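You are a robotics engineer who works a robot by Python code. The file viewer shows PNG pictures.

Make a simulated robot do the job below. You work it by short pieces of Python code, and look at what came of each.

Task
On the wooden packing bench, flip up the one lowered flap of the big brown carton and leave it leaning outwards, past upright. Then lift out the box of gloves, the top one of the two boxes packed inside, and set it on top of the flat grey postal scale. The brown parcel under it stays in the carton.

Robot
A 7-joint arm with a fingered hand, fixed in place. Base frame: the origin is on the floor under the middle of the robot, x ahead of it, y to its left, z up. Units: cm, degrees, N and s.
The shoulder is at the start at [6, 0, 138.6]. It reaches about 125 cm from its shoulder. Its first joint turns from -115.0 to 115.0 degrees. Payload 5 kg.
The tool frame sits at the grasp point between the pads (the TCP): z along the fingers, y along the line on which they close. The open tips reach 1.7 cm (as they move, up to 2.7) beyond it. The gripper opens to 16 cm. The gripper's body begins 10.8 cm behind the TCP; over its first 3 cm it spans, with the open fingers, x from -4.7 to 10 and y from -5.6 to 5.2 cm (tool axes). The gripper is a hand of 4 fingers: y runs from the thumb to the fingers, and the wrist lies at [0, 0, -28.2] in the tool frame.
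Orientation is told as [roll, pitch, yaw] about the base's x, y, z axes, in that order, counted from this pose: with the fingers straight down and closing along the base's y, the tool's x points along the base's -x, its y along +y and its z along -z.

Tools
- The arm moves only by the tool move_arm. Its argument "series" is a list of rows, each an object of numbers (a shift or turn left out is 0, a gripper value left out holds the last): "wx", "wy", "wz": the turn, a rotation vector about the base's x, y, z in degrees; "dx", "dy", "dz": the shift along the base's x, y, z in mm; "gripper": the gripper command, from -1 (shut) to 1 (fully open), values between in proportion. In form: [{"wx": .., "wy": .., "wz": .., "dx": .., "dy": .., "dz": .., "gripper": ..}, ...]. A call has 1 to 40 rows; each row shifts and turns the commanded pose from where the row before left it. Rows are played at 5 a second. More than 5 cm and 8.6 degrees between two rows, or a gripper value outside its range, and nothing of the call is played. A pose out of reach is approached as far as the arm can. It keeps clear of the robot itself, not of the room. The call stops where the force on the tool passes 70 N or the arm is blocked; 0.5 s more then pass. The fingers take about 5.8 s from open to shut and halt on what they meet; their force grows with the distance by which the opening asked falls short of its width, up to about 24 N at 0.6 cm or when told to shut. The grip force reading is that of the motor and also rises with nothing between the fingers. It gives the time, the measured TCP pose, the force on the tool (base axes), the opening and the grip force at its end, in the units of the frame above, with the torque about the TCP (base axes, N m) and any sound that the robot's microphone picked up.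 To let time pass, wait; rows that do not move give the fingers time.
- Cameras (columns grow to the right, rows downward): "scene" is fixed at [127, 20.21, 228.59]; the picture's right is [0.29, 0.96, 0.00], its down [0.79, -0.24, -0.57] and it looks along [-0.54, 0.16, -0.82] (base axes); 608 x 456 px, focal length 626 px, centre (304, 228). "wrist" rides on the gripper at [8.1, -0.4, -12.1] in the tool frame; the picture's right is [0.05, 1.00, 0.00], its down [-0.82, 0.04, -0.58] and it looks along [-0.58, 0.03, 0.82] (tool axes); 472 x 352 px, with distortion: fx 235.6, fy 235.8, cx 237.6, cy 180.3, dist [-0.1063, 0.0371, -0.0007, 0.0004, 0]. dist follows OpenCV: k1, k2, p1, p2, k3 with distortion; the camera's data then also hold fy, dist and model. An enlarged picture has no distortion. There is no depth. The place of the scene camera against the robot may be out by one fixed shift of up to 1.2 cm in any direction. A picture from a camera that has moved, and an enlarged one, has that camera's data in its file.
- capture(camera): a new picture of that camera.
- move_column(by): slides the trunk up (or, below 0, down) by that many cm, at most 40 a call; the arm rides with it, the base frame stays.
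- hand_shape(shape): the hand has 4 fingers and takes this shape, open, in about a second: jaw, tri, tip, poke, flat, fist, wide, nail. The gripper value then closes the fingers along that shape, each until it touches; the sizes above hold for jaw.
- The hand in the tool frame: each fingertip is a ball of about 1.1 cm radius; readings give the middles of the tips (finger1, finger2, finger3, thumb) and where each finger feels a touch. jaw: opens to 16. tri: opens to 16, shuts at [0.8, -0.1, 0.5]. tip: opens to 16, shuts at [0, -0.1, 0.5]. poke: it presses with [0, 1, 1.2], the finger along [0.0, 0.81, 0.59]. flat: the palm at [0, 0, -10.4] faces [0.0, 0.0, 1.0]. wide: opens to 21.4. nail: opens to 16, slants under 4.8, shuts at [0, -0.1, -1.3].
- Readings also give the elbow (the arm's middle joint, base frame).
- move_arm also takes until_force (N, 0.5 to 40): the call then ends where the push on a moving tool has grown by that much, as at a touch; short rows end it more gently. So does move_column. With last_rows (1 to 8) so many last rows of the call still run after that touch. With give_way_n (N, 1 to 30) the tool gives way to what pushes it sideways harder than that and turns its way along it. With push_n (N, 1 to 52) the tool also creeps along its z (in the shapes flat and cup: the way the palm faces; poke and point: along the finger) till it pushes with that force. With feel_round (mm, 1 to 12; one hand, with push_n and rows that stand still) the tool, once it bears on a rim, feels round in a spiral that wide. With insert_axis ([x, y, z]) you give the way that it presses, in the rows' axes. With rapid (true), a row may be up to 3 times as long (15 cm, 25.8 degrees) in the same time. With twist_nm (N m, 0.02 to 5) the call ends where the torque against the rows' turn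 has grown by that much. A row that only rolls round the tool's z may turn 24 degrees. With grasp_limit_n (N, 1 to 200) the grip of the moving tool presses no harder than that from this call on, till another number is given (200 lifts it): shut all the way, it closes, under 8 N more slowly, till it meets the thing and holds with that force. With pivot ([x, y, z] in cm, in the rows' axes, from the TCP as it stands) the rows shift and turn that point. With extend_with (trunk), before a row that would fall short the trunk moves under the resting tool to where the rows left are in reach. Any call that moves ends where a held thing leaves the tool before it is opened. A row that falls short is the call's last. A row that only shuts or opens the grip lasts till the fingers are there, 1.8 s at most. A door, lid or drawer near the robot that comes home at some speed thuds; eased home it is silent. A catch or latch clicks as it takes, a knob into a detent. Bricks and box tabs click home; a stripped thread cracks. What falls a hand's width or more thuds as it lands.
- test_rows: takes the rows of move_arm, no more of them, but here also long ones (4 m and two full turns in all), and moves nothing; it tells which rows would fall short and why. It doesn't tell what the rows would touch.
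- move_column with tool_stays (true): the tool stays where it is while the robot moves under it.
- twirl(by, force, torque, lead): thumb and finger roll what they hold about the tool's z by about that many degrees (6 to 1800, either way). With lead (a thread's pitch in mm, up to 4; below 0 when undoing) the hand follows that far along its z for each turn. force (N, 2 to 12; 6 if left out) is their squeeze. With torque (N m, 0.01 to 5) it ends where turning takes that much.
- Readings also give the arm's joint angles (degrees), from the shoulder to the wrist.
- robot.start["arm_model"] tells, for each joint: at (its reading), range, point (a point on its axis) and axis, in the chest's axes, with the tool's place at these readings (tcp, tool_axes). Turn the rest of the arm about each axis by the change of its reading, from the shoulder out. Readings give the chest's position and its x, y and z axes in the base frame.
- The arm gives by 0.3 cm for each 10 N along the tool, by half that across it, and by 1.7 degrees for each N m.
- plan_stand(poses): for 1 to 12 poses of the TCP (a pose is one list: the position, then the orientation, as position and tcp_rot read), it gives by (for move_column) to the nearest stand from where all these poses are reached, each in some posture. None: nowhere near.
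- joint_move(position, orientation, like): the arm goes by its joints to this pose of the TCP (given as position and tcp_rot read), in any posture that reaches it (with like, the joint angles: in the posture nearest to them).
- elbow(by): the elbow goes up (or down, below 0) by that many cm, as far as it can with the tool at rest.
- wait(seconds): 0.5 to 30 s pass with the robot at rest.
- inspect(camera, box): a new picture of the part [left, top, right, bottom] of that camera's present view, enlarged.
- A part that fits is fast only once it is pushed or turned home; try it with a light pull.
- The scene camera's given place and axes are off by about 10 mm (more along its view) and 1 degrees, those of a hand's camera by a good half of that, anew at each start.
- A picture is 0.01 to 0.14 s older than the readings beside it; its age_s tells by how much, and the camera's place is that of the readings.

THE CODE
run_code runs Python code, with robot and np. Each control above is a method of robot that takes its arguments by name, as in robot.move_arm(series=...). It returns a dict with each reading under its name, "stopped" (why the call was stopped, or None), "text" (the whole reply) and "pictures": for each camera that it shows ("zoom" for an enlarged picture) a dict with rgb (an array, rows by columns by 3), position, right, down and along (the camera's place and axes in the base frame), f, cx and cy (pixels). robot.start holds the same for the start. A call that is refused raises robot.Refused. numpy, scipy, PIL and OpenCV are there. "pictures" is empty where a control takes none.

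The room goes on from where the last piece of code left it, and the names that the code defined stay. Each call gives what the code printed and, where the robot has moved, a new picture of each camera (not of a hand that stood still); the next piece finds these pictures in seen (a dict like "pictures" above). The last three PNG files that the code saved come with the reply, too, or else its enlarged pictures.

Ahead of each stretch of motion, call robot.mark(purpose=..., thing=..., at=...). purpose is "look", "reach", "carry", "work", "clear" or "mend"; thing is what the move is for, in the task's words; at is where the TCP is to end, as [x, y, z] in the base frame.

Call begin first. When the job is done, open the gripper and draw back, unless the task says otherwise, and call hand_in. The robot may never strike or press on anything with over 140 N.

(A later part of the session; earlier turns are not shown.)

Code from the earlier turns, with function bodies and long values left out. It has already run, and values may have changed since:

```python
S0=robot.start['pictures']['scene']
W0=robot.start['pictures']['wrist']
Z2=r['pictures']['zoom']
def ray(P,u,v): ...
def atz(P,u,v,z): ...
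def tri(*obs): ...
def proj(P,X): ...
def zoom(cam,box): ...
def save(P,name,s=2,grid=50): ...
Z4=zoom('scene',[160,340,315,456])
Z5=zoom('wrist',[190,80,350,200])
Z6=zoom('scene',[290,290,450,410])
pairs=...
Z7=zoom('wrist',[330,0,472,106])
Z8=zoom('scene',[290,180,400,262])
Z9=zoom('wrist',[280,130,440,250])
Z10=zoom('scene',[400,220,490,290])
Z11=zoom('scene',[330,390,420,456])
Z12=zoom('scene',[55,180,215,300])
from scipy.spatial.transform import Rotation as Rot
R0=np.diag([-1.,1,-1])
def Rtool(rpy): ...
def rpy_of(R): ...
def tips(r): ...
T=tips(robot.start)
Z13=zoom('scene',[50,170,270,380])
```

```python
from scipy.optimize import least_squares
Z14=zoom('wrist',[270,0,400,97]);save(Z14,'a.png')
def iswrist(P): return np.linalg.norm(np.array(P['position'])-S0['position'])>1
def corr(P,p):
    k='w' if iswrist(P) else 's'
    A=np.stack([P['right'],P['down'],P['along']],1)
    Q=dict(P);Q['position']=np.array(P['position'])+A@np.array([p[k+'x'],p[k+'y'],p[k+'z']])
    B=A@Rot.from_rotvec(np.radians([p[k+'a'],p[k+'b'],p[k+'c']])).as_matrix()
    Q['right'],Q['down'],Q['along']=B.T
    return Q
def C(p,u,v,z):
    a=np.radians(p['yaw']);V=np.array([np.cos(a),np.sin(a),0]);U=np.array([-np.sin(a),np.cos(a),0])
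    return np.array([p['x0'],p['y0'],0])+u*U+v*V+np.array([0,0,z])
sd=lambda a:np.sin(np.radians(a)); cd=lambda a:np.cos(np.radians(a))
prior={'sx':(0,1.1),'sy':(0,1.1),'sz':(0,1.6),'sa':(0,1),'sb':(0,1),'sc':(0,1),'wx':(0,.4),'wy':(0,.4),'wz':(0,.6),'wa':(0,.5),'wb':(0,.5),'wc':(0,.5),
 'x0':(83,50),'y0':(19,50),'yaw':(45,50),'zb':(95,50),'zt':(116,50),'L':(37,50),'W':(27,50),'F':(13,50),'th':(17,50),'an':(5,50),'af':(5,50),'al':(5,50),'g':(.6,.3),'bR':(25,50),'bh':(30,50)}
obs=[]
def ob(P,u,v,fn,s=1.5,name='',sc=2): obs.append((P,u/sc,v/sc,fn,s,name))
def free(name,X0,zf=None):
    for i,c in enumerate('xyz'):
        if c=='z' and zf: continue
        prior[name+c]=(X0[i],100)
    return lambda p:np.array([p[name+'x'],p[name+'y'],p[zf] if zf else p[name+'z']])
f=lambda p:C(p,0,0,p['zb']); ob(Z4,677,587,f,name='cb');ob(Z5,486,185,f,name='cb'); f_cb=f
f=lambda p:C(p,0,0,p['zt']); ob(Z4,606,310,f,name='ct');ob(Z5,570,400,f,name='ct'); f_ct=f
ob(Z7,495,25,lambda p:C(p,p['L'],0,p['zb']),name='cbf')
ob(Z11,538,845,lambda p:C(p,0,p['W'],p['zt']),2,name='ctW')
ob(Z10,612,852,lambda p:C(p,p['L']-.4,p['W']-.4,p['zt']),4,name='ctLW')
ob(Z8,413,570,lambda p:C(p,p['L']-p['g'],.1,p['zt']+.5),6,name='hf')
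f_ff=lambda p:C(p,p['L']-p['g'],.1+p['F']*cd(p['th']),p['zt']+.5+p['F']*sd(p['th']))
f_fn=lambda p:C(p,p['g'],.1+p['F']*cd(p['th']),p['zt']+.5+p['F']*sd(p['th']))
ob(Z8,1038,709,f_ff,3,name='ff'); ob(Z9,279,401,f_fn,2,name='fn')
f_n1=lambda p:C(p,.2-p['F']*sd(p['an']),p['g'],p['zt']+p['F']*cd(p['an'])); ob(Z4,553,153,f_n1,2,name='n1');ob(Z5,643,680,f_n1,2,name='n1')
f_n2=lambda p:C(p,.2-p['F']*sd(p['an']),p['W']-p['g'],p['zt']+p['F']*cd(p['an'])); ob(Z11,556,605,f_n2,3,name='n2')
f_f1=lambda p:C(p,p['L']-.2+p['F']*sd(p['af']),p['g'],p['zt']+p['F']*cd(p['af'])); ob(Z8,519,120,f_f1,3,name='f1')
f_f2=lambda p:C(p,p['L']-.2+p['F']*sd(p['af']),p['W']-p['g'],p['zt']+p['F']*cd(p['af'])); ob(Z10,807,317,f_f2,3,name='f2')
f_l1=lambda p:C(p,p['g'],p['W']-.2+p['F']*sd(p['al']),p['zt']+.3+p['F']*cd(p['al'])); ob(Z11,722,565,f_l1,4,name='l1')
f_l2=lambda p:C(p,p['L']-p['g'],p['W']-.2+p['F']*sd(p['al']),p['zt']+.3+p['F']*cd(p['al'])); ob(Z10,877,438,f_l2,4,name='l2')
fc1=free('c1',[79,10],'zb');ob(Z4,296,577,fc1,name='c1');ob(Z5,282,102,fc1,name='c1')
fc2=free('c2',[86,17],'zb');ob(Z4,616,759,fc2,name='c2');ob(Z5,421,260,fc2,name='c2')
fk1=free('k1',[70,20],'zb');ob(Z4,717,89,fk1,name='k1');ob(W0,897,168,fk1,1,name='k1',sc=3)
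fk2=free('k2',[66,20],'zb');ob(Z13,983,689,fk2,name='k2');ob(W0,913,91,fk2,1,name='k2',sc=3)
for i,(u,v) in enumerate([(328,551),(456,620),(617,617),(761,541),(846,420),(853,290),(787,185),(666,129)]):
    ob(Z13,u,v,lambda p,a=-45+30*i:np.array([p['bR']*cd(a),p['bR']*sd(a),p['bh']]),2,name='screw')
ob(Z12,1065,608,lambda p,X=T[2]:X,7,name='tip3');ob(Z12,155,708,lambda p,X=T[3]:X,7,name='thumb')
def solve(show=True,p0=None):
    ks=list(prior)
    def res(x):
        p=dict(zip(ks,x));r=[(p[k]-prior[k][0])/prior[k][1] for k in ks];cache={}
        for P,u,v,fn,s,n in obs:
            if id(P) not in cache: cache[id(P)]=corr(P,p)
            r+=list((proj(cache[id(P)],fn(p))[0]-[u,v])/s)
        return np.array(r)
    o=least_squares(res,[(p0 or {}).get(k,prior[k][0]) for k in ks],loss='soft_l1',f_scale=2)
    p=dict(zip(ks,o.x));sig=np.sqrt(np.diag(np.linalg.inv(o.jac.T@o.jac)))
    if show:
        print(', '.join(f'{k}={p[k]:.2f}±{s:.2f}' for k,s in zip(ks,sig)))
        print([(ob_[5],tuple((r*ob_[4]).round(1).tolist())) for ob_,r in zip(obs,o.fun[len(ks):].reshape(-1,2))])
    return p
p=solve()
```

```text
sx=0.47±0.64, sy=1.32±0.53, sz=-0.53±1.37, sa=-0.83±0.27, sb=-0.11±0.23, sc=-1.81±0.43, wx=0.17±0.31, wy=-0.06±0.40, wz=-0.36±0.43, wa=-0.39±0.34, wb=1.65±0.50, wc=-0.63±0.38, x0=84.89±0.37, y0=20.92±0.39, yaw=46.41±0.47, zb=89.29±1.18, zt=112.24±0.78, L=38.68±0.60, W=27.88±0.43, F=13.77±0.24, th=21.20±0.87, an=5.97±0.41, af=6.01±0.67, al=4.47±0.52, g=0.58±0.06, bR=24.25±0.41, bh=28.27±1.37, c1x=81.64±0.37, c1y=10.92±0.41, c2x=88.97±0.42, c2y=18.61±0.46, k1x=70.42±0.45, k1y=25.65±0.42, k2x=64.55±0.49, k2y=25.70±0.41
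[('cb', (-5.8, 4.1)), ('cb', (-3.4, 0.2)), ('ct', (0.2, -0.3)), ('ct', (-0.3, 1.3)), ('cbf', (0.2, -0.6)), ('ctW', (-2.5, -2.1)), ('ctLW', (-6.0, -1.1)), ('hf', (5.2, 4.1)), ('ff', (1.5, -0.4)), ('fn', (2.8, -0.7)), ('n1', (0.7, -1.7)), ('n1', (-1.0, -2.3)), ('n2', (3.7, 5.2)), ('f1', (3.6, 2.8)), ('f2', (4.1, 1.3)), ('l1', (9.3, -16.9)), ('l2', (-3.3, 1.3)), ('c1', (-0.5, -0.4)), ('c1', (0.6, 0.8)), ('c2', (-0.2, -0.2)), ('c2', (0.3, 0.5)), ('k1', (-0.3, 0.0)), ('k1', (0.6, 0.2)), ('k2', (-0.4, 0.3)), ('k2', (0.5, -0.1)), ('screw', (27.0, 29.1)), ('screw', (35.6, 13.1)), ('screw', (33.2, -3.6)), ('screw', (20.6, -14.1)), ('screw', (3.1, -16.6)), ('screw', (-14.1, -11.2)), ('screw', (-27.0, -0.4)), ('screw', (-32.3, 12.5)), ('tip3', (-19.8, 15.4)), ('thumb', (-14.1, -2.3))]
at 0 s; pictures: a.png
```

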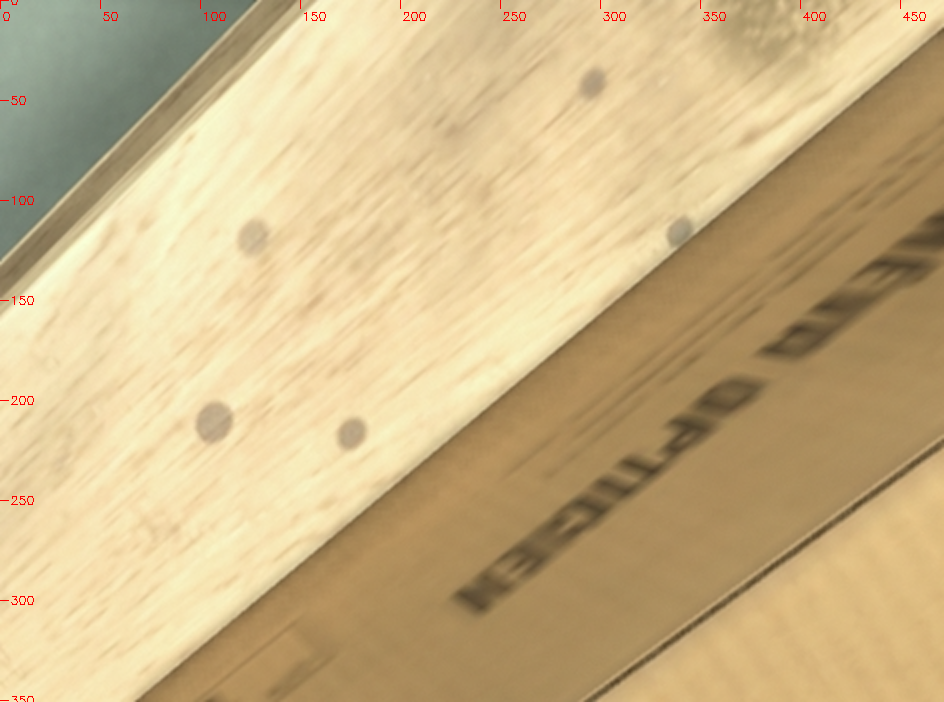

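```python
obs[:]=[o for o in obs if o[5]!='screw']
prior['bph']=(0,30); prior['bst']=(30,3)
for i,(u,v) in enumerate([(328,551),(456,620),(617,617),(761,541),(846,420),(853,290),(787,185),(666,129)]):
    ob(Z13,u,v,lambda p,i=i:np.array([p['bR']*cd(-45+p['bst']*i+p['bph']),p['bR']*sd(-45+p['bst']*i+p['bph']),p['bh']]),1.5,name='screw')
fk3=free('k3',[60,35],'zb');ob(Z13,1143,563,fk3,name='k3');ob(Z14,593,82,fk3,name='k3')
p=solve()
```

```text
sx=-0.44±0.46, sy=0.89±0.41, sz=0.01±1.19, sa=-1.70±0.20, sb=0.09±0.11, sc=-0.14±0.25, wx=0.01±0.24, wy=-0.00±0.40, wz=0.02±0.40, wa=-0.38±0.33, wb=-0.12±0.30, wc=0.27±0.23, x0=85.45±0.31, y0=19.34±0.26, yaw=44.85±0.25, zb=88.82±1.10, zt=112.11±0.74, L=38.23±0.53, W=27.81±0.39, F=13.72±0.22, th=20.59±0.88, an=4.75±0.34, af=6.08±0.62, al=4.55±0.43, g=0.63±0.05, bR=24.63±0.18, bh=29.74±0.92, c1x=82.01±0.32, c1y=9.10±0.25, c2x=89.54±0.35, c2y=16.58±0.28, k1x=71.29±0.37, k1y=24.08±0.28, k2x=65.44±0.42, k2y=24.33±0.29, bph=-15.40±0.69, bst=30.06±0.18, k3x=60.47±0.46, k3y=34.98±0.38
[('cb', (0.1, 0.9)), ('cb', (-0.7, -1.1)), ('ct', (-0.3, 0.4)), ('ct', (-0.7, 1.9)), ('cbf', (1.1, 0.5)), ('ctW', (-1.6, -0.1)), ('ctLW', (-2.1, -4.4)), ('hf', (2.3, 1.3)), ('ff', (0.1, 0.7)), ('fn', (3.2, 0.2)), ('n1', (-0.1, -1.8)), ('n1', (-0.2, -2.9)), ('n2', (0.8, 3.8)), ('f1', (-1.7, 1.0)), ('f2', (2.9, -0.4)), ('l1', (5.0, -7.8)), ('l2', (-3.1, 3.5)), ('c1', (0.1, -0.0)), ('c1', (-0.3, 0.0)), ('c2', (0.2, 0.1)), ('c2', (-0.3, -0.3)), ('k1', (-0.1, -0.2)), ('k1', (0.0, 0.3)), ('k2', (0.0, -0.2)), ('k2', (-0.1, 0.1)), ('tip3', (-3.7, 3.2)), ('thumb', (1.0, -0.9)), ('screw', (0.3, -0.0)), ('screw', (-0.1, 0.1)), ('screw', (-0.2, -0.3)), ('screw', (0.0, 0.1)), ('screw', (0.3, 0.0)), ('screw', (0.3, -0.0)), ('screw', (-0.3, 0.1)), ('screw', (0.1, -0.0)),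 ('k3', (0.7, -1.2)), ('k3', (-0.6, 0.2))]
at 0 s; pictures: none, as the robot has not moved
```

```python
def uvz(X,p_=None):
    q=p_ or p;a=np.radians(q['yaw']);d=np.array(X)-[q['x0'],q['y0'],0]
    return np.stack([d@[-np.sin(a),np.cos(a),0],d@[np.cos(a),np.sin(a),0],d@[0,0,1]],-1).round(2)
def A(P,u,v,z,sc=2): return uvz(atz(corr(P,p),u/sc,v/sc,z))
print('floor far wall line',[A(Z6,u,v,p['zb']+.5) for u,v in((600,100),(1010,285))])
print('parcel bottom edge',[A(Z11,u,v,p['zb']+.5) for u,v in((200,368),(560,555))])
for z in (96,98,100,102,104):
    print(z,'parcel top',A(Z11,627,388,z),A(Z11,40,84,z),A(Z6,918,407,z),'glove bottom',A(Z6,662,829,z),A(Z6,205,607,z))
for z in (104,106,108,110,112):
    print(z,'glove top',A(Z6,685,755,z),A(Z6,240,538,z),A(Z6,859,380,z),A(Z6,437,172,z))
for z in (92,94):
    print('scale',[atz(corr(Z2,p),u,v,z).round(1) for u,v in((157,78),(416,154),(61,281))])
im=Z6['rgb'].astype(float)/255;Q=dict(Z6);Q['rgb']=(im**.45*255).astype(np.uint8);save(Q,'a.png')
im=Z11['rgb'].astype(float)/255;Q=dict(Z11);Q['rgb']=(im**.45*255).astype(np.uint8);save(Q,'b.png')
```

```text
floor far wall line [array([37.47, 12.38, 89.32]), array([37.78, 26.46, 89.32])]
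parcel bottom edge [array([10.05, 19.35, 89.32]), array([10.11, 25.8 , 89.32])]
96 parcel top [11.02 25.84 96.  ] [10.96 15.65 96.  ] [29.64 25.74 96.  ] glove bottom [14.6  24.36 96.  ] [14.23 10.07 96.  ]
98 parcel top [10.41 25.91 98.  ] [10.35 15.86 98.  ] [28.75 25.8  98.  ] glove bottom [13.93 24.45 98.  ] [13.56 10.37 98.  ]
100 parcel top [  9.79  25.97 100.  ] [  9.74  16.08 100.  ] [ 27.85  25.87 100.  ] glove bottom [ 13.26  24.53 100.  ] [ 12.9   10.68 100.  ]
102 parcel top [  9.18  26.03 102.  ] [  9.12  16.3  102.  ] [ 26.95  25.93 102.  ] glove bottom [ 12.59  24.62 102.  ] [ 12.24  10.98 102.  ]
104 parcel top [  8.56  26.1  104.  ] [  8.51  16.52 104.  ] [ 26.06  26.   104.  ] glove bottom [ 11.92  24.7  104.  ] [ 11.58  11.28 104.  ]
104 glove top [ 14.02  24.41 104.  ] [ 13.76  11.21 104.  ] [ 26.02  24.24 104.  ] [ 26.12  11.12 104.  ]
106 glove top [ 13.32  24.5  106.  ] [ 13.06  11.52 106.  ] [ 25.12  24.33 106.  ] [ 25.22  11.43 106.  ]
108 glove top [ 12.62  24.59 108.  ] [ 12.36  11.82 108.  ] [ 24.22  24.42 108.  ] [ 24.32  11.73 108.  ]
110 glove top [ 11.92  24.68 110.  ] [ 11.67  12.12 110.  ] [ 23.33  24.52 110.  ] [ 23.43  12.04 110.  ]
112 glove top [ 11.22  24.77 112.  ] [ 10.97  12.43 112.  ] [ 22.43  24.61 112.  ] [ 22.53  12.34 112.  ]
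scale [array([16.9, 65.1, 92. ]), array([31.9, 84.2, 92. ]), array([36. , 50.1, 92. ])]
scale [array([18.5, 64.5, 94. ]), array([33.3, 83.3, 94. ]), array([37.3, 49.6, 94. ])]
at 0 s; pictures: a.png, b.png
```

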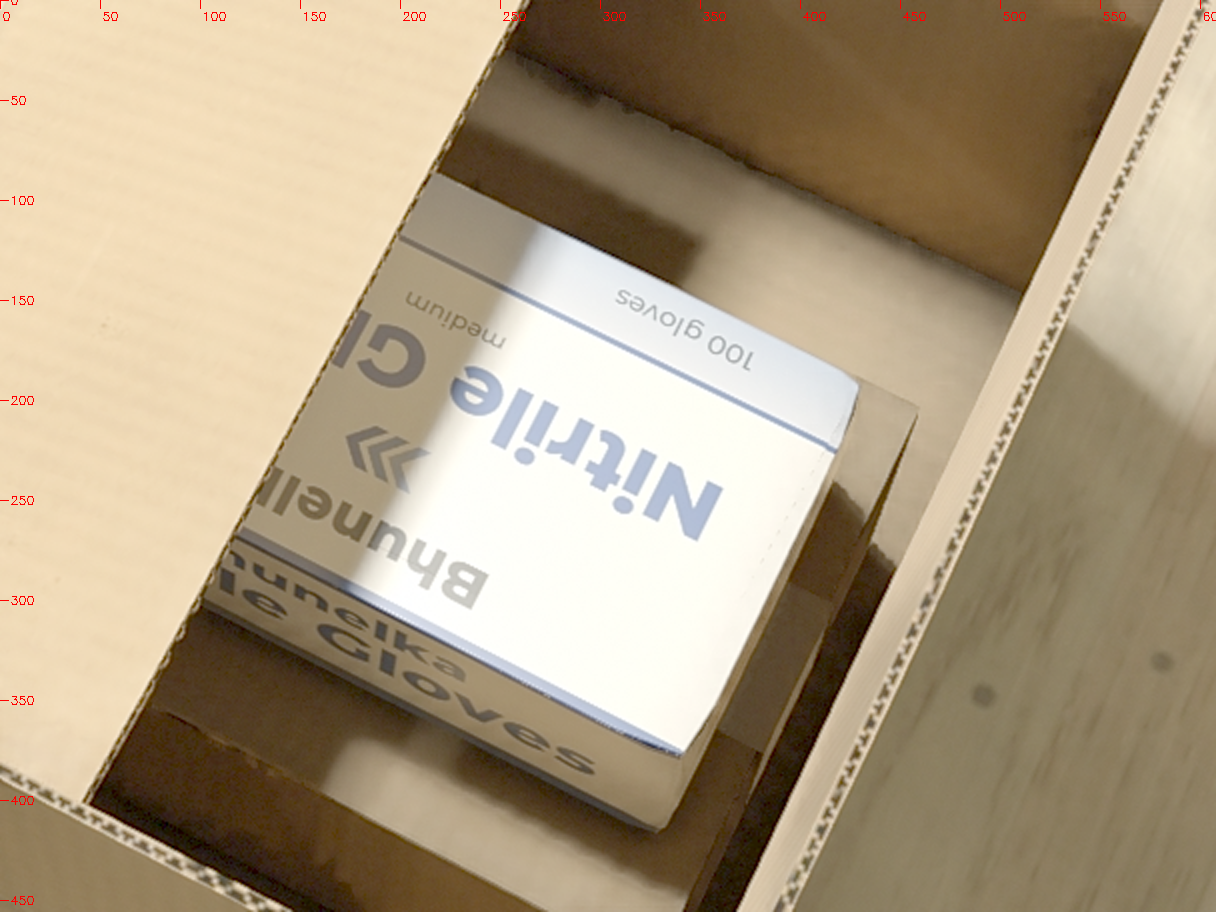

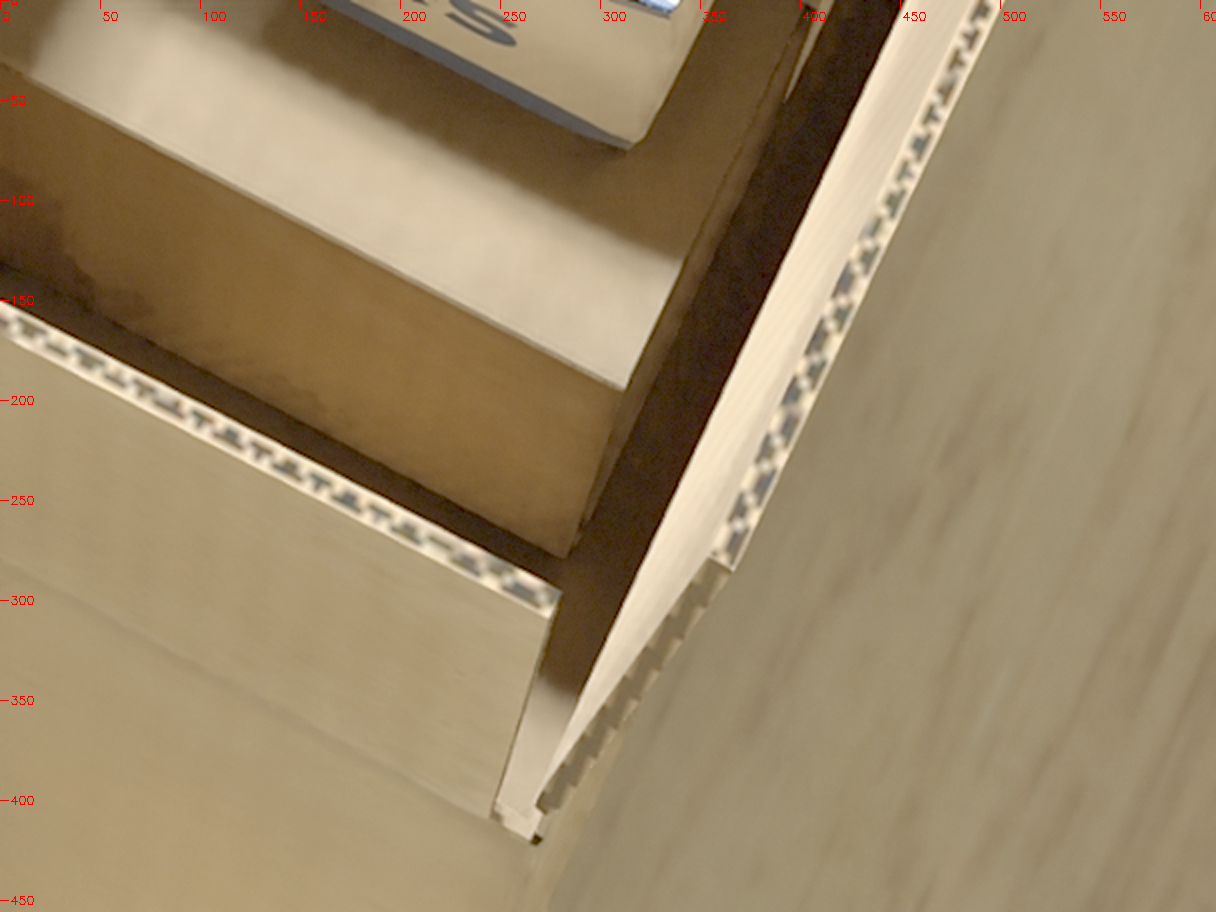

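```python
from scipy.interpolate import CubicSpline, PchipInterpolator
def atplane(P,u,v,X0,n):
    o,d=ray(P,u,v);return o+d*((np.array(X0)-o)@n)/(d@n)
tcp0=np.array(robot.start['position'])
for nm,(u,v),x in (('PIP',(930,520),4.2),('DIP',(1031,600),4.2),('tPIP',(195,587),1.5),('tDIP',(160,695),1.3)):
    print(nm,((atplane(corr(Z12,p),u/2,v/2,tcp0+[x,0,0],np.array([1.,0,0]))-tcp0)@R0).round(1))
cmd=[tcp0.copy(),R0.copy()]
def rows_of(poses,start=None,grip=None):
    X,R=start or cmd;rows=[]
    for i,(X2,R2) in enumerate(poses):
        w=Rot.from_matrix(R2@R.T).as_rotvec(degrees=True);d=(X2-X)*10
        row=dict(dx=float(d[0]),dy=float(d[1]),dz=float(d[2]),wx=float(w[0]),wy=float(w[1]),wz=float(w[2]))
        if grip is not None: row['gripper']=float(grip[i] if hasattr(grip,'__len__') else grip)
        rows.append(row);X,R=X2,R2
    return rows
def stats(rows): print(len(rows),'rows; max mm',max(np.linalg.norm([r['dx'],r['dy'],r['dz']]) for r in rows).round(1),'max deg',max(np.linalg.norm([r['wx'],r['wy'],r['wz']]) for r in rows).round(1))
def go(poses,grip=None,**kw):
    global last
    rows=rows_of(poses,grip=grip);stats(rows)
    last=robot.move_arm(series=rows,**kw);print(last['text'])
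    if last['stopped']: cmd[:]=[np.array(last['position'],float),Rtool(last['tcp_rot'])]
    else: cmd[:]=[poses[-1][0].copy(),poses[-1][1].copy()]
    return last
def ease(n,a=.25):
    t=(np.arange(n*20)+.5)/(n*20);v=np.minimum(1,np.minimum(t,1-t)/a);v=np.sin(v*np.pi/2);s=np.cumsum(v);return (s/s[-1])[19::20]
def slerp(Ra,Rb,s): return Rot.from_rotvec(Rot.from_matrix(Rb@Ra.T).as_rotvec()*s).as_matrix()@Ra
TIP=np.array([0,9.05,.65])
def hook(v,z,phi,u=22.5):
    R=Rtool([-phi,0,p['yaw']-90]);return C(p,u,v,z)-R@TIP,R
Xh,Rh=hook(16.8,125,16);print(Xh,Rh[:,2],uvz(Xh-28.2*Rh[:,2]))
def bez(P,s):
    P=[np.array(x,float) for x in P]
    while len(P)>1:P=[a*(1-s)+b*s for a,b in zip(P,P[1:])]
    return P[0]
path1=[(bez([tcp0,Xh+[0,0,11],Xh],s),slerp(R0,Rh,s)) for s in ease(14)]
for X,R in path1: print(uvz(X+R@[-3,9.1,.6]),uvz(X+R@[0,-9.3,.4]))
stats(rows_of(path1))
print(robot.test_rows(series=rows_of(path1+[hook(16.2,118,22),hook(12.3,112.8,31),hook(9,118,31),hook(0,123,20),hook(-7,120,10)]))['text'])
```

```text
PIP [-4.2  7.2 -5.9]
DIP [-4.2  8.6 -2. ]
tPIP [-1.5 -6.8 -5.8]
tDIP [-1.3 -8.6 -2. ]
[ 75.44687882  41.1265186  128.11933817] [-0.19540784 -0.19440095 -0.9612617 ] [ 22.5   16.05 155.23]
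[  6.76  -7.67 140.98] [ -3.94 -22.94 141.28]
[  8.52  -4.88 140.51] [ -1.52 -20.58 141.09]
[ 10.85  -1.15 139.74] [  1.79 -17.41 140.74]
[ 13.12   2.6  138.77] [  5.2  -14.21 140.22]
[ 15.08   5.93 137.66] [  8.34 -11.35 139.58]
[ 16.71   8.82 136.43] [ 11.19  -8.83 138.82]
[ 18.02  11.27 135.08] [ 13.74  -6.65 137.92]
[ 19.01  13.28 133.61] [ 15.99  -4.82 136.9 ]
[ 19.69  14.86 132.02] [ 17.94  -3.32 135.75]
[ 20.06  15.99 130.3 ] [ 19.59  -2.17 134.47]
[ 20.12  16.69 128.48] [ 20.92  -1.37 133.06]
[ 19.91  16.94 126.75] [ 21.85  -0.93 131.69]
[ 19.63  16.91 125.49] [ 22.35  -0.79 130.67]
[ 19.5   16.86 125.03] [ 22.5   -0.77 130.3 ]
14 rows; max mm 46.6 max deg 4.2
every row is in reach
fingertips at the last pose, as now bent (base frame): [[62.5, 32.5, 120.0], [64.6, 30.3, 120.0], [66.8, 28.2, 120.0], [52.0, 17.7, 123.4]]
at 0 s; pictures: scene, wrist
```

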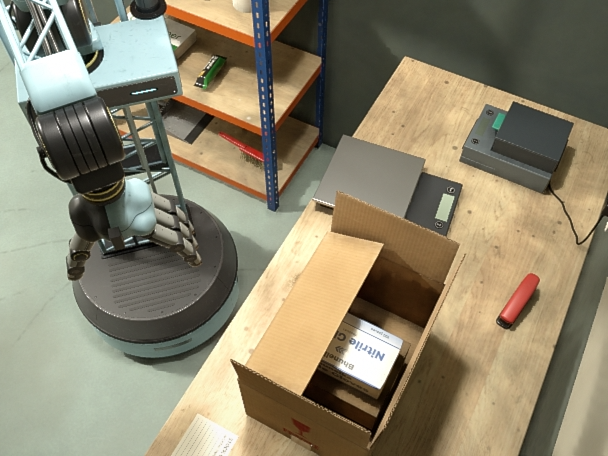

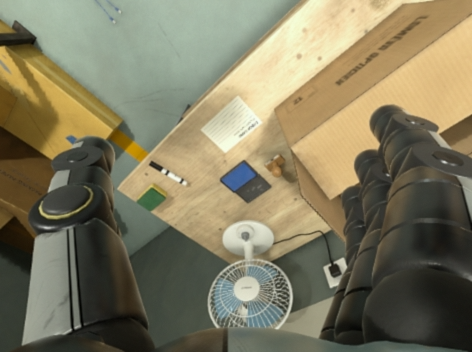

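```python
TIP=np.array([0,4.85,1.4])
Xh,Rh=hook(16.8,125,16)
ss=ease(16)
path1=[(bez([tcp0,Xh+[0,0,11],Xh],s),slerp(R0,Rh,s)) for s in ss]
print(robot.test_rows(series=rows_of(path1+[hook(16.0,118,19),hook(11.8,113.4,28),hook(9,118,28),hook(0,123,20),hook(-7,120,10)]))['text'])
robot.mark(purpose='reach',thing='lowered flap of the big brown carton',at=hook(11.8,113.4,28)[0].round(1).tolist())
r1=go(path1,grip=np.maximum(-0.06,1-(np.arange(16)+1)*0.075))
```

```text
every row is in reach
fingertips at the last pose, as now bent (base frame): [[65.6, 35.5, 120.0], [67.7, 33.3, 120.0], [69.8, 31.2, 120.0], [55.0, 20.7, 123.5]]
16 rows; max mm 46.0 max deg 3.6
t: 3.7
position: [78.52, 44.12, 127.72]
tcp_rot: [-16.0, -0.2, -45.2]
ft_force: [-0.1, -0.5, -0.6]
moment: [0.0, -0.01, 0.03]
gripper_width: 7.36
grasp_force: 0.0
shape: jaw
fingertips: [[3.04, 4.72, 0.48], [-0.07, 4.82, 0.63], [-3.01, 4.76, 0.56], [-0.07, -4.89, 0.43]]
joint angles: [-32.0, 62.5, 1.5, 36.6, -4.8, 96.5, -11.9]
elbow: [45.37, 24.61, 157.63]
joints allow a turn about the tool's z of: [190.0, -170.0]
trunk travel left (down, up): [-74.1, 24.9]
chest position: [0.04, -0.02, 138.58]
chest axes: [[1.0, 0.0, 0.0], [0.0, 1.0, -0.0002], [0.0, 0.0002, 1.0]]
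at 4 s; pictures: scene, wrist
```

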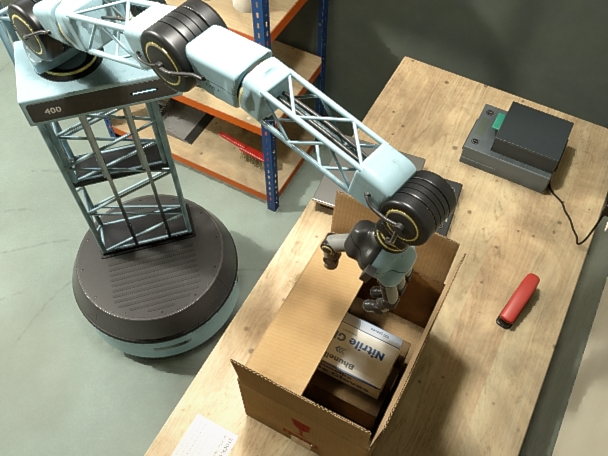

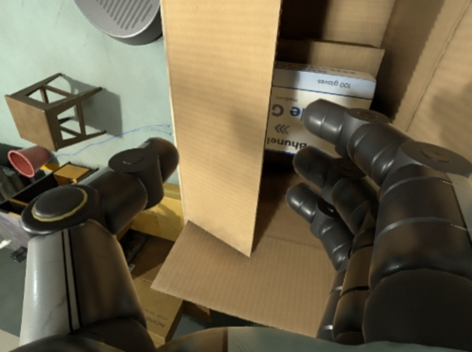

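```python
W1=seen['wrist'];S1=seen['scene']
Z15=zoom('wrist',[140,190,300,310]);Z16=zoom('wrist',[255,20,405,132]);Z17=zoom('scene',[305,215,445,320])
save(Z15,'a.png');save(Z16,'b.png');save(Z17,'c.png')
print(proj(corr(Z15,p),[f_ct(p),f_fn(p),f_n1(p)])*2)
print(proj(corr(Z17,p),tips(r1))*2)
print(proj(corr(Z16,p),[C(p,25.4,24.3,105.3),C(p,28.3,25.83,99)])*2)
```

```text
[[308.77121421 147.66760585]
 [661.98624874 372.33750677]
 [ 93.99108942 556.45769989]]
[[666.93373034 550.43944682]
 [606.81637015 670.5161708 ]
 [545.7786587  779.58768596]
 [218.24031301 418.97760851]]
[[749.55963199 362.00024469]
 [812.83810626 182.78226397]]
at 4 s; pictures: a.png, b.png, c.png
```

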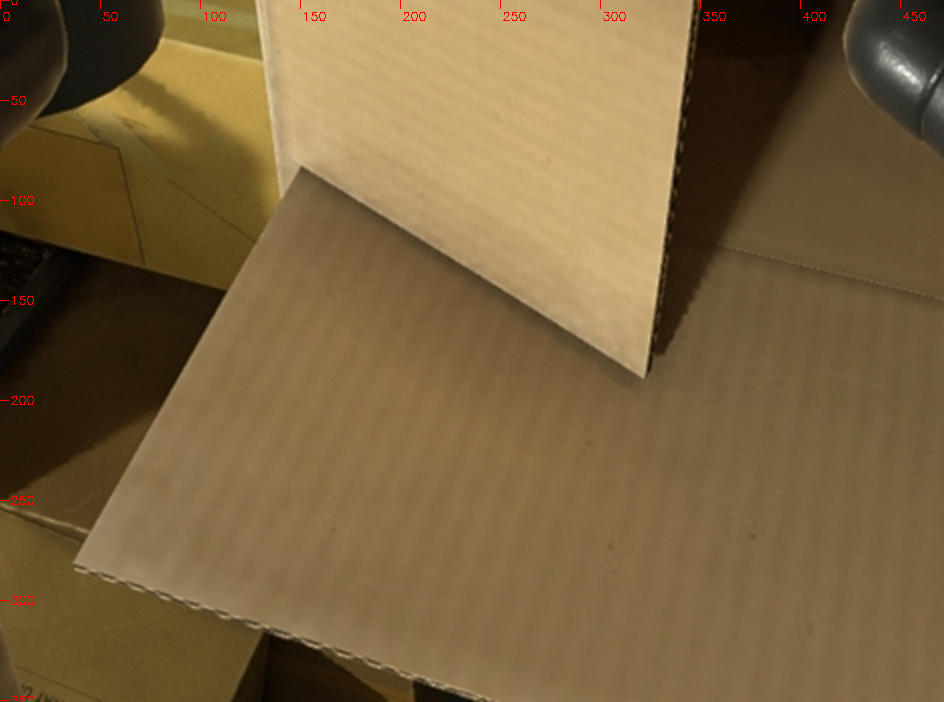

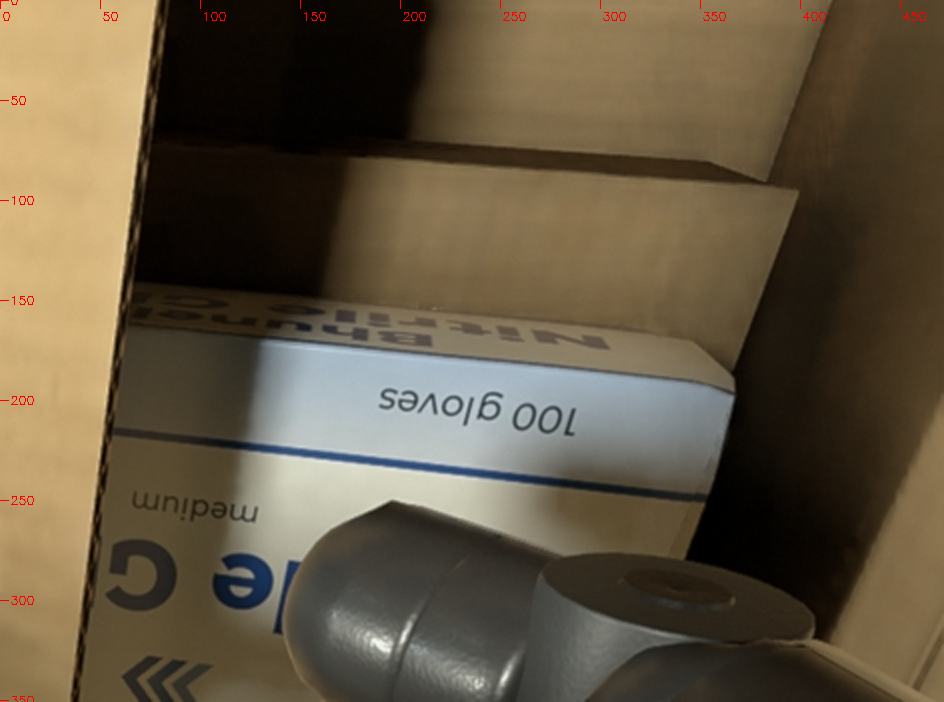

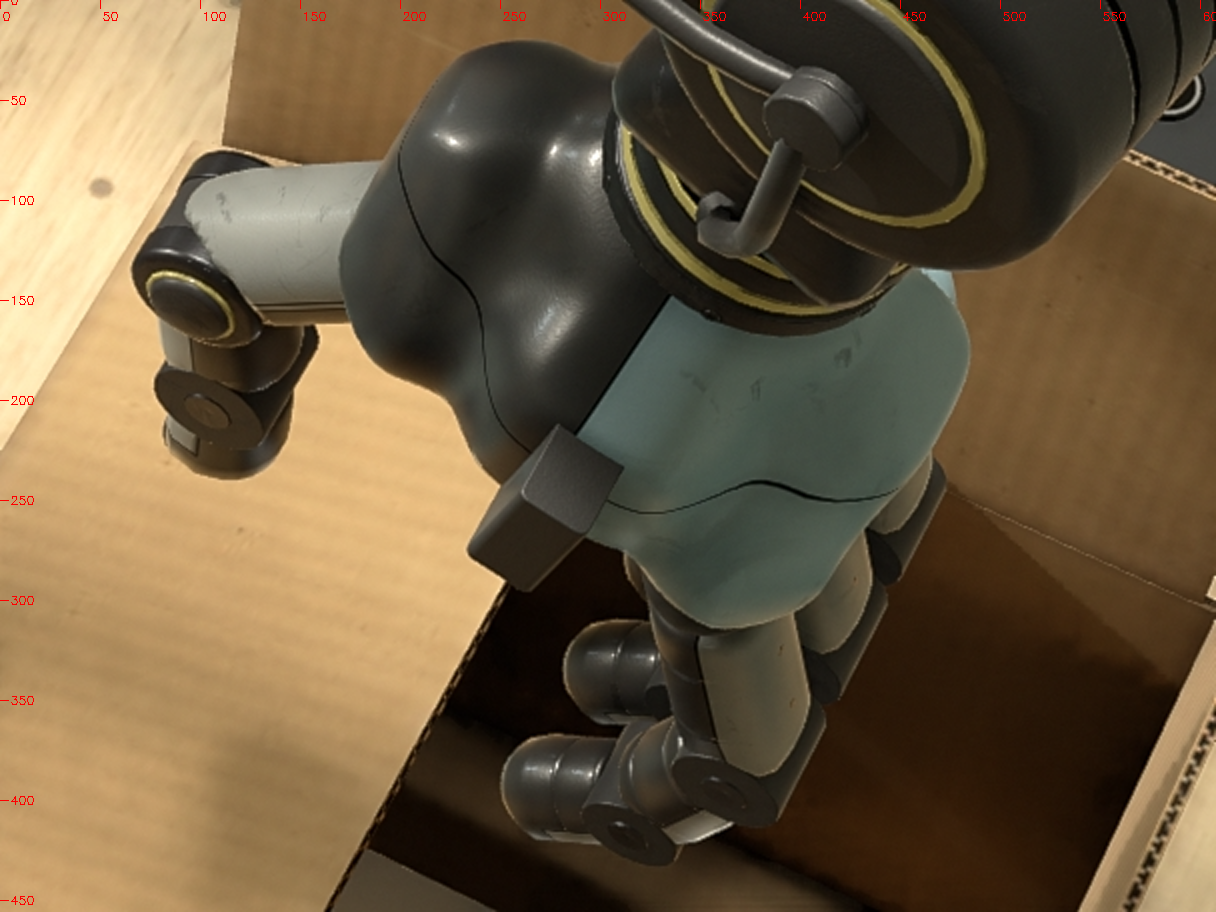

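```python
T1=tips(r1)
ob(Z15,645,377,f_fn,2,name='fn');ob(Z15,74,566,f_n1,2,name='n1')
ob(Z17,615,670,lambda p,X=T1[1]:X,4,name='tip2');ob(Z17,555,787,lambda p,X=T1[2]:X,4,name='tip3');ob(Z17,228,420,lambda p,X=T1[3]:X,5,name='thumb')
fg1=free('g1',C(p,25.4,24.3,105.3));ob(Z16,735,392,fg1,2.5,name='g1');ob(Z6,858,381,fg1,2.5,name='g1')
fg2=free('g2',C(p,23.4,24.3,105.3));ob(Z16,706,497,fg2,2,name='g2');ob(Z6,835,451,fg2,2,name='g2')
fg3=free('g3',C(p,24,20,105.3));ob(Z16,549,420,fg3,1.5,name='g3');ob(Z6,731,352,fg3,1.5,name='g3')
fp1=free('p1',C(p,28.3,25.8,99));ob(Z16,799,189,fp1,2,name='p1');ob(Z6,918,407,fp1,2,name='p1')
ob(Z16,708,161,lambda p:np.array([p['p1x'],p['p1y'],p['zb']+.5]),3,name='p1b')
p=solve(p0=p)
for f in (fg1,fg2,fg3,fp1,f_fn):print(uvz(f(p)))
X1=np.array(r1['position']);R1=Rtool(r1['tcp_rot'])
for nm,(u,v),x in (('PIP',(725,791),-4.2),('DIP',(628,831),-4.2),('tPIP',(190,305),-1.5),('tDIP',(207,410),-1.3)):
    print(nm,((atplane(corr(Z17,p),u/2,v/2,X1+R1[:,0]*x,R1[:,0])-X1)@R1).round(1))
print(uvz(T1))
```

```text
sx=-0.51±0.22, sy=0.98±0.35, sz=0.86±0.40, sa=-1.66±0.18, sb=0.05±0.09, sc=-0.19±0.16, wx=0.14±0.19, wy=0.25±0.37, wz=0.18±0.24, wa=-0.32±0.24, wb=-0.07±0.25, wc=0.22±0.13, x0=85.41±0.22, y0=19.35±0.12, yaw=44.90±0.17, zb=89.61±0.61, zt=112.68±0.47, L=37.82±0.19, W=27.51±0.15, F=13.55±0.12, th=20.43±0.69, an=4.81±0.31, af=6.10±0.60, al=4.56±0.43, g=0.63±0.05, bR=24.54±0.11, bh=29.90±0.77, c1x=82.01±0.26, c1y=9.24±0.16, c2x=89.45±0.23, c2y=16.64±0.16, k1x=71.39±0.30, k1y=24.04±0.13, k2x=65.61±0.33, k2y=24.28±0.16, bph=-15.29±0.66, bst=30.05±0.17, k3x=60.70±0.32, k3y=34.81±0.15, g1x=84.97±0.22, g1y=53.86±0.15, g1z=106.73±0.55, g2x=86.63±0.21, g2y=52.54±0.14, g2z=106.64±0.52, g3x=83.23±0.22, g3y=50.86±0.13, g3z=106.81±0.51, p1x=83.80±0.23, p1y=57.14±0.16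, p1z=99.92±0.60
[('cb', (0.1, 1.1)), ('cb', (-1.0, -0.9)), ('ct', (-0.5, 0.1)), ('ct', (-0.9, 2.2)), ('cbf', (1.2, 0.3)), ('ctW', (-1.4, -0.2)), ('ctLW', (-1.8, -4.4)), ('hf', (2.5, 1.2)), ('ff', (-0.2, 1.0)), ('fn', (3.2, 0.4)), ('n1', (-0.2, -1.9)), ('n1', (-0.3, -2.5)), ('n2', (0.5, 3.8)), ('f1', (-1.5, 1.1)), ('f2', (3.1, -0.3)), ('l1', (5.0, -8.4)), ('l2', (-3.0, 3.6)), ('c1', (0.3, -0.1)), ('c1', (-0.5, 0.0)), ('c2', (0.3, 0.0)), ('c2', (-0.5, -0.2)), ('k1', (-0.0, -0.1)), ('k1', (-0.0, 0.2)), ('k2', (0.1, -0.1)), ('k2', (-0.1, 0.0)), ('tip3', (-4.0, 4.0)), ('thumb', (-3.2, -0.1)), ('screw', (0.2, 0.1)), ('screw', (-0.2, 0.1)), ('screw', (-0.2, -0.3)), ('screw', (-0.0, 0.1)), ('screw', (0.2, -0.0)), ('screw', (0.2, -0.0)), ('screw', (-0.3, 0.1)), ('screw', (0.1, -0.0)), ('k3', (0.8, -1.0)), ('k3', (-0.6, 0.1)), ('fn', (0.6, 0.5)), ('n1', (0.2, -0.8)), ('tip2', (1.6, 3.0)), ('tip3', (0.9, -0.6)), ('thumb', (-0.5, 1.0)), ('g1', (0.0, -0.0)), ('g1', (-0.1, 0.0)), ('g2', (0.2, -0.0)), ('g2', (-0.3, 0.0)), ('g3', (-0.1, 0.0)), ('g3', (0.1, 0.0)), ('p1', (-0.5, 0.6)), ('p1', (-0.3, -0.4)), ('p1b', (2.4, -1.0))]
[ 24.75  24.05 106.73]
[ 22.65  24.29 106.64]
[ 23.86  20.7  106.81]
[27.91 25.53 99.92]
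[  0.63  12.8  117.9 ]
PIP [-4.2  6.7 -5.7]
DIP [-4.2  6.1 -1.9]
tPIP [-1.5 -7.1 -5.7]
tDIP [-1.3 -5.5 -1.9]
[[ 25.43  17.01 125.95]
 [ 22.32  17.06 125.79]
 [ 19.38  17.02 125.88]
 [ 22.35   7.78 128.65]]
at 4 s; pictures: none, as the robot has not moved
```

```python
TIP=np.array([0,4.8,.6]);H=np.array([.2,p['zt']+.25])
def arc(a,r): return H+r*np.array([cd(a),sd(a)])
way=[(17.06,125.8,16),(15.9,121,19),(15.0,117,22),(13.7,114.8,24.5),(12.3,114.4,25),(*arc(12,11.6),25),(*arc(22,11.5),25),(*arc(35,11.3),25),(*arc(50,11.1),24),(*arc(70,11),21),(*arc(90,11),17),(*arc(110,11),13),(*arc(130,11),9)]
way=np.array(way);sl=np.r_[0,np.cumsum(np.linalg.norm(np.diff(way[:,:2],axis=0),axis=1))];sp=CubicSpline(sl,way)
def flapangle(X,R,th0):
    J=uvz(X+np.array([[0,4.8,.6],[0,6.1,-1.9],[0,6.7,-5.7]])@R.T)[:,1:]
    pts=np.r_[np.linspace(J[0],J[1],15),np.linspace(J[1],J[2],20)]-H
    def cl(th,pts):
        e=np.array([cd(th),sd(th)]);t=np.clip(pts@e,0,p['F']);d=np.linalg.norm(pts-t[:,None]*e,axis=1)-1.35;return d.min(),d.argmin()
    th=th0
    while cl(th,pts)[0]<0: th+=.25
    tb=uvz(X+np.array([[0,-4.9,.4],[0,-5.5,-1.9]])@R.T)[:,1:]-H
    return th,round(cl(th,pts)[0],2),cl(th,pts)[1]*.2,round(cl(th,tb)[0],1)
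th=20.4
for s in np.arange(0,sl[-1],1.0):
    v,z,ph=sp(s);th,*o=flapangle(*hook(v,z,ph),th);print(round(s),round(v,1),round(z,1),round(ph),th,np.round(o,1))
print(sl)
```

```text
0 17.1 125.8 16 20.4 [ 7.8  0.  10.8]
1 16.7 124.8 17 20.4 [ 6.8  0.  10.1]
2 16.5 123.9 17 20.4 [5.8 0.  9.3]
3 16.3 122.9 18 20.4 [4.9 0.  8.6]
4 16.1 121.9 18 20.4 [4.  0.  7.8]
5 15.9 120.9 19 20.4 [3.1 0.  7. ]
6 15.7 120.0 20 20.4 [2.3 0.  6.2]
7 15.5 119.0 20 20.4 [1.6 0.  5.5]
8 15.3 118.0 21 20.4 [1.1 0.  4.7]
9 15.0 117.0 22 20.4 [0.8 0.  4. ]
10 14.7 116.1 23 20.4 [1.  0.  3.4]
11 14.2 115.2 24 20.4 [1.3 0.6 2.9]
12 13.3 114.6 25 20.4 [1.4 1.6 2.6]
13 12.3 114.4 25 20.4 [0.9 2.4 2.8]
14 11.7 115.1 25 20.9 [0.  2.6 3.7]
15 11.3 116.1 25 25.4 [0.1 2.6 4.3]
16 11.0 117.0 25 29.15 [0.  2.4 4.9]
17 10.5 117.9 25 33.4 [0.  2.2 5.5]
18 10.0 118.7 25 37.65 [0. 0. 6.]
19 9.4 119.5 25 42.65 [0.  0.  6.3]
20 8.7 120.3 25 47.9 [0.  0.  6.6]
21 7.9 120.9 24 52.9 [0.  0.  6.8]
22 7.2 121.6 24 58.15 [0.  0.  6.9]
23 6.3 122.1 23 63.4 [0. 0. 7.]
24 5.5 122.6 22 68.65 [0. 0. 7.]
25 4.5 123.0 22 73.9 [0.  0.  6.9]
26 3.6 123.4 21 79.15 [0.  0.  6.8]
27 2.6 123.6 20 84.4 [0.  0.  6.6]
28 1.6 123.8 19 89.65 [0.  0.  6.4]
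29 0.6 123.9 17 94.9 [0.  0.  6.3]
30 -0.4 123.9 16 100.15 [0.  0.  6.1]
31 -1.4 123.8 15 105.4 [0.  0.  5.9]
32 -2.3 123.6 14 110.4 [0.  0.  5.8]
33 -3.3 123.4 13 115.9 [0.  0.  5.7]
34 -4.2 123.0 12 120.9 [0.  0.  5.6]
35 -5.1 122.5 11 126.15 [0.  0.  5.5]
36 -6.0 122.0 10 131.4 [0.  0.  5.5]
37 -6.8 121.4 9 136.65 [0.  0.  5.4]
[ 0.          4.9381778   9.0381778  11.59356427 13.04958625 14.2519286
 16.26768938 18.85636088 21.78686378 25.6257519  29.44601181 33.26627171
 37.08653162]
at 4 s; pictures: none, as the robot has not moved
```

```python
s1=13.3
robot.mark(purpose='reach',thing='lowered flap of the big brown carton',at=hook(*sp(s1))[0].round(1).tolist())
r2=go([hook(*sp(s1*e)) for e in ease(10)])
print(uvz(tips(r2)))
W2=robot.capture(camera='wrist')['pictures']['wrist'];save(W2,'a.png')
if not r2['stopped'] and np.linalg.norm(r2['ft_force'])<3:
    s2=21
    robot.mark(purpose='work',thing='lowered flap of the big brown carton',at=hook(*sp(sl[-1]))[0].round(1).tolist())
    r3=go([hook(*sp(s1+(s2-s1)*e)) for e in ease(8)])
```

```text
10 rows; max mm 15.5 max deg 1.7
t: 6.2
position: [75.14, 41.02, 117.09]
tcp_rot: [-25.0, 0.0, -45.1]
ft_force: [-0.1, 0.0, 0.5]
moment: [-0.01, -0.01, 0.0]
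gripper_width: 7.46
grasp_force: 0.0
shape: jaw
fingertips: [[3.04, 4.72, 0.48], [-0.07, 4.82, 0.63], [-3.01, 4.76, 0.56], [-0.07, -4.97, 0.4]]
joint angles: [-32.1, 66.1, 0.8, 44.5, -5.9, 93.9, -11.4]
elbow: [46.22, 25.41, 155.0]
joints allow a turn about the tool's z of: [200.0, -170.0]
trunk travel left (down, up): [-74.1, 24.9]
chest position: [0.05, -0.02, 138.58]
chest axes: [[1.0, 0.0, 0.0], [0.0, 1.0, -0.0002], [0.0, 0.0002, 1.0]]
[[ 25.64  12.1  114.66]
 [ 22.53  12.12 114.48]
 [ 19.59  12.1  114.57]
 [ 22.53   3.35 118.83]]
8 rows; max mm 11.9 max deg 0.3
t: 8.3
position: [72.49, 38.01, 123.49]
tcp_rot: [-24.5, 0.2, -45.0]
ft_force: [0.3, 0.6, 0.1]
moment: [-0.02, -0.01, 0.03]
gripper_width: 7.49
grasp_force: 0.1
shape: jaw
fingertips: [[3.04, 4.72, 0.48], [-0.07, 4.82, 0.63], [-3.01, 4.76, 0.56], [-0.07, -4.97, 0.4]]
joint angles: [-31.3, 55.6, 0.9, 57.3, -5.9, 91.0, -11.8]
elbow: [43.42, 22.88, 163.26]
joints allow a turn about the tool's z of: [210.0, -180.0]
trunk travel left (down, up): [-74.1, 24.9]
chest position: [0.07, 0.01, 138.58]
chest axes: [[1.0, 0.0, -0.0002], [0.0, 1.0, -0.0004], [0.0002, 0.0004, 1.0]]
at 8 s; pictures: scene, wrist, a.png
```

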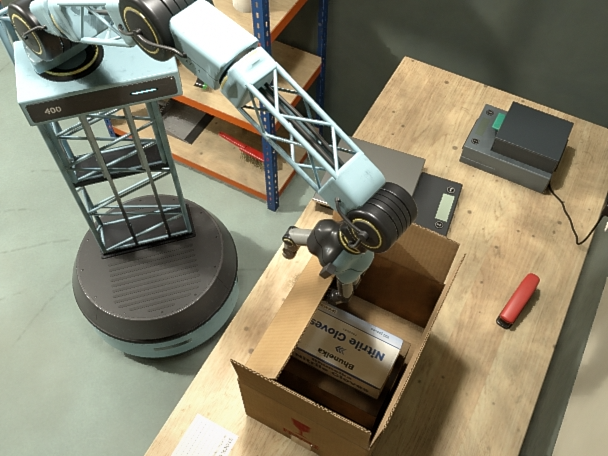

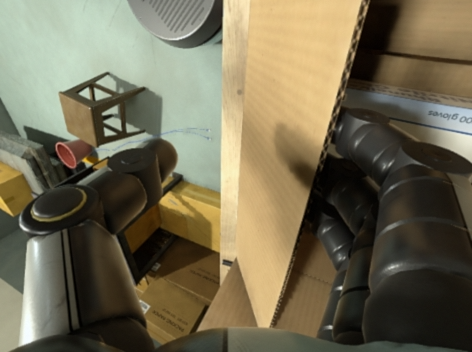

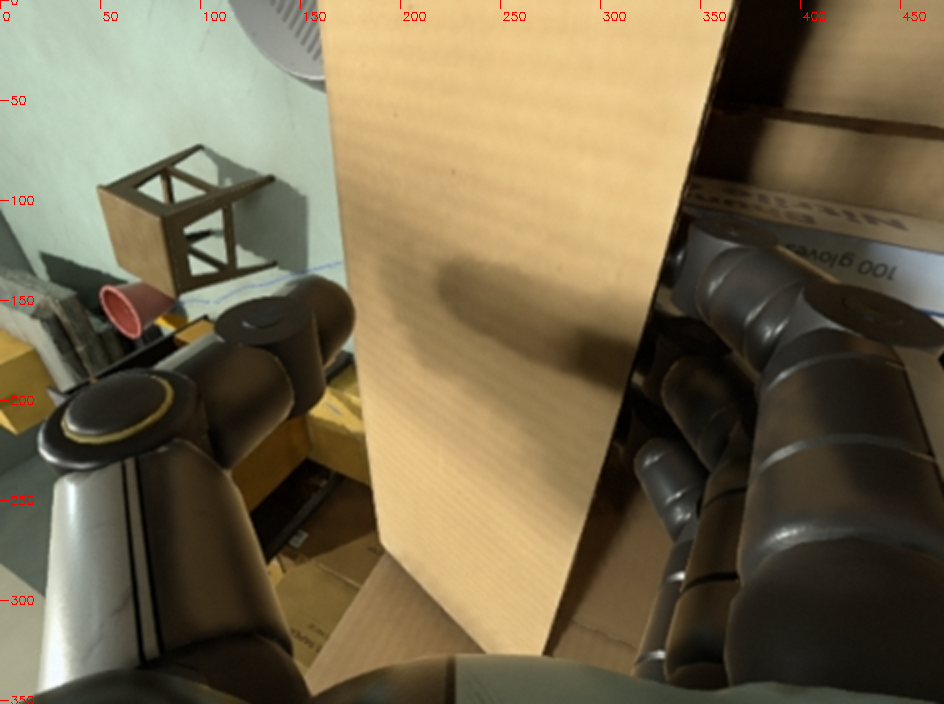

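```python
r4=go([hook(*sp(s2+(sl[-1]-s2)*e)) for e in ease(14)])
Z18=zoom('scene',[150,200,400,400]);Z19=zoom('scene',[275,285,435,405]);save(Z18,'a.png');save(Z19,'b.png')
```

```text
14 rows; max mm 14.9 max deg 1.5
t: 11.3
position: [61.5, 27.36, 122.7]
tcp_rot: [-9.2, 0.1, -44.9]
ft_force: [0.2, 0.2, 0.0]
moment: [0.03, 0.01, 0.01]
gripper_width: 7.49
grasp_force: 0.0
shape: jaw
fingertips: [[3.04, 4.72, 0.48], [-0.07, 4.82, 0.63], [-3.01, 4.76, 0.56], [-0.07, -4.97, 0.4]]
joint angles: [-27.0, 31.2, 0.5, 102.1, -3.6, 55.6, -15.4]
elbow: [32.18, 13.61, 179.01]
joints allow a turn about the tool's z of: [240.0, -200.0]
trunk travel left (down, up): [-74.1, 24.9]
chest position: [0.06, -0.02, 138.54]
chest axes: [[1.0, 0.0, -0.0001], [0.0, 1.0, -0.0002], [0.0001, 0.0002, 1.0]]
at 11 s; pictures: scene, wrist, a.png, b.png
```

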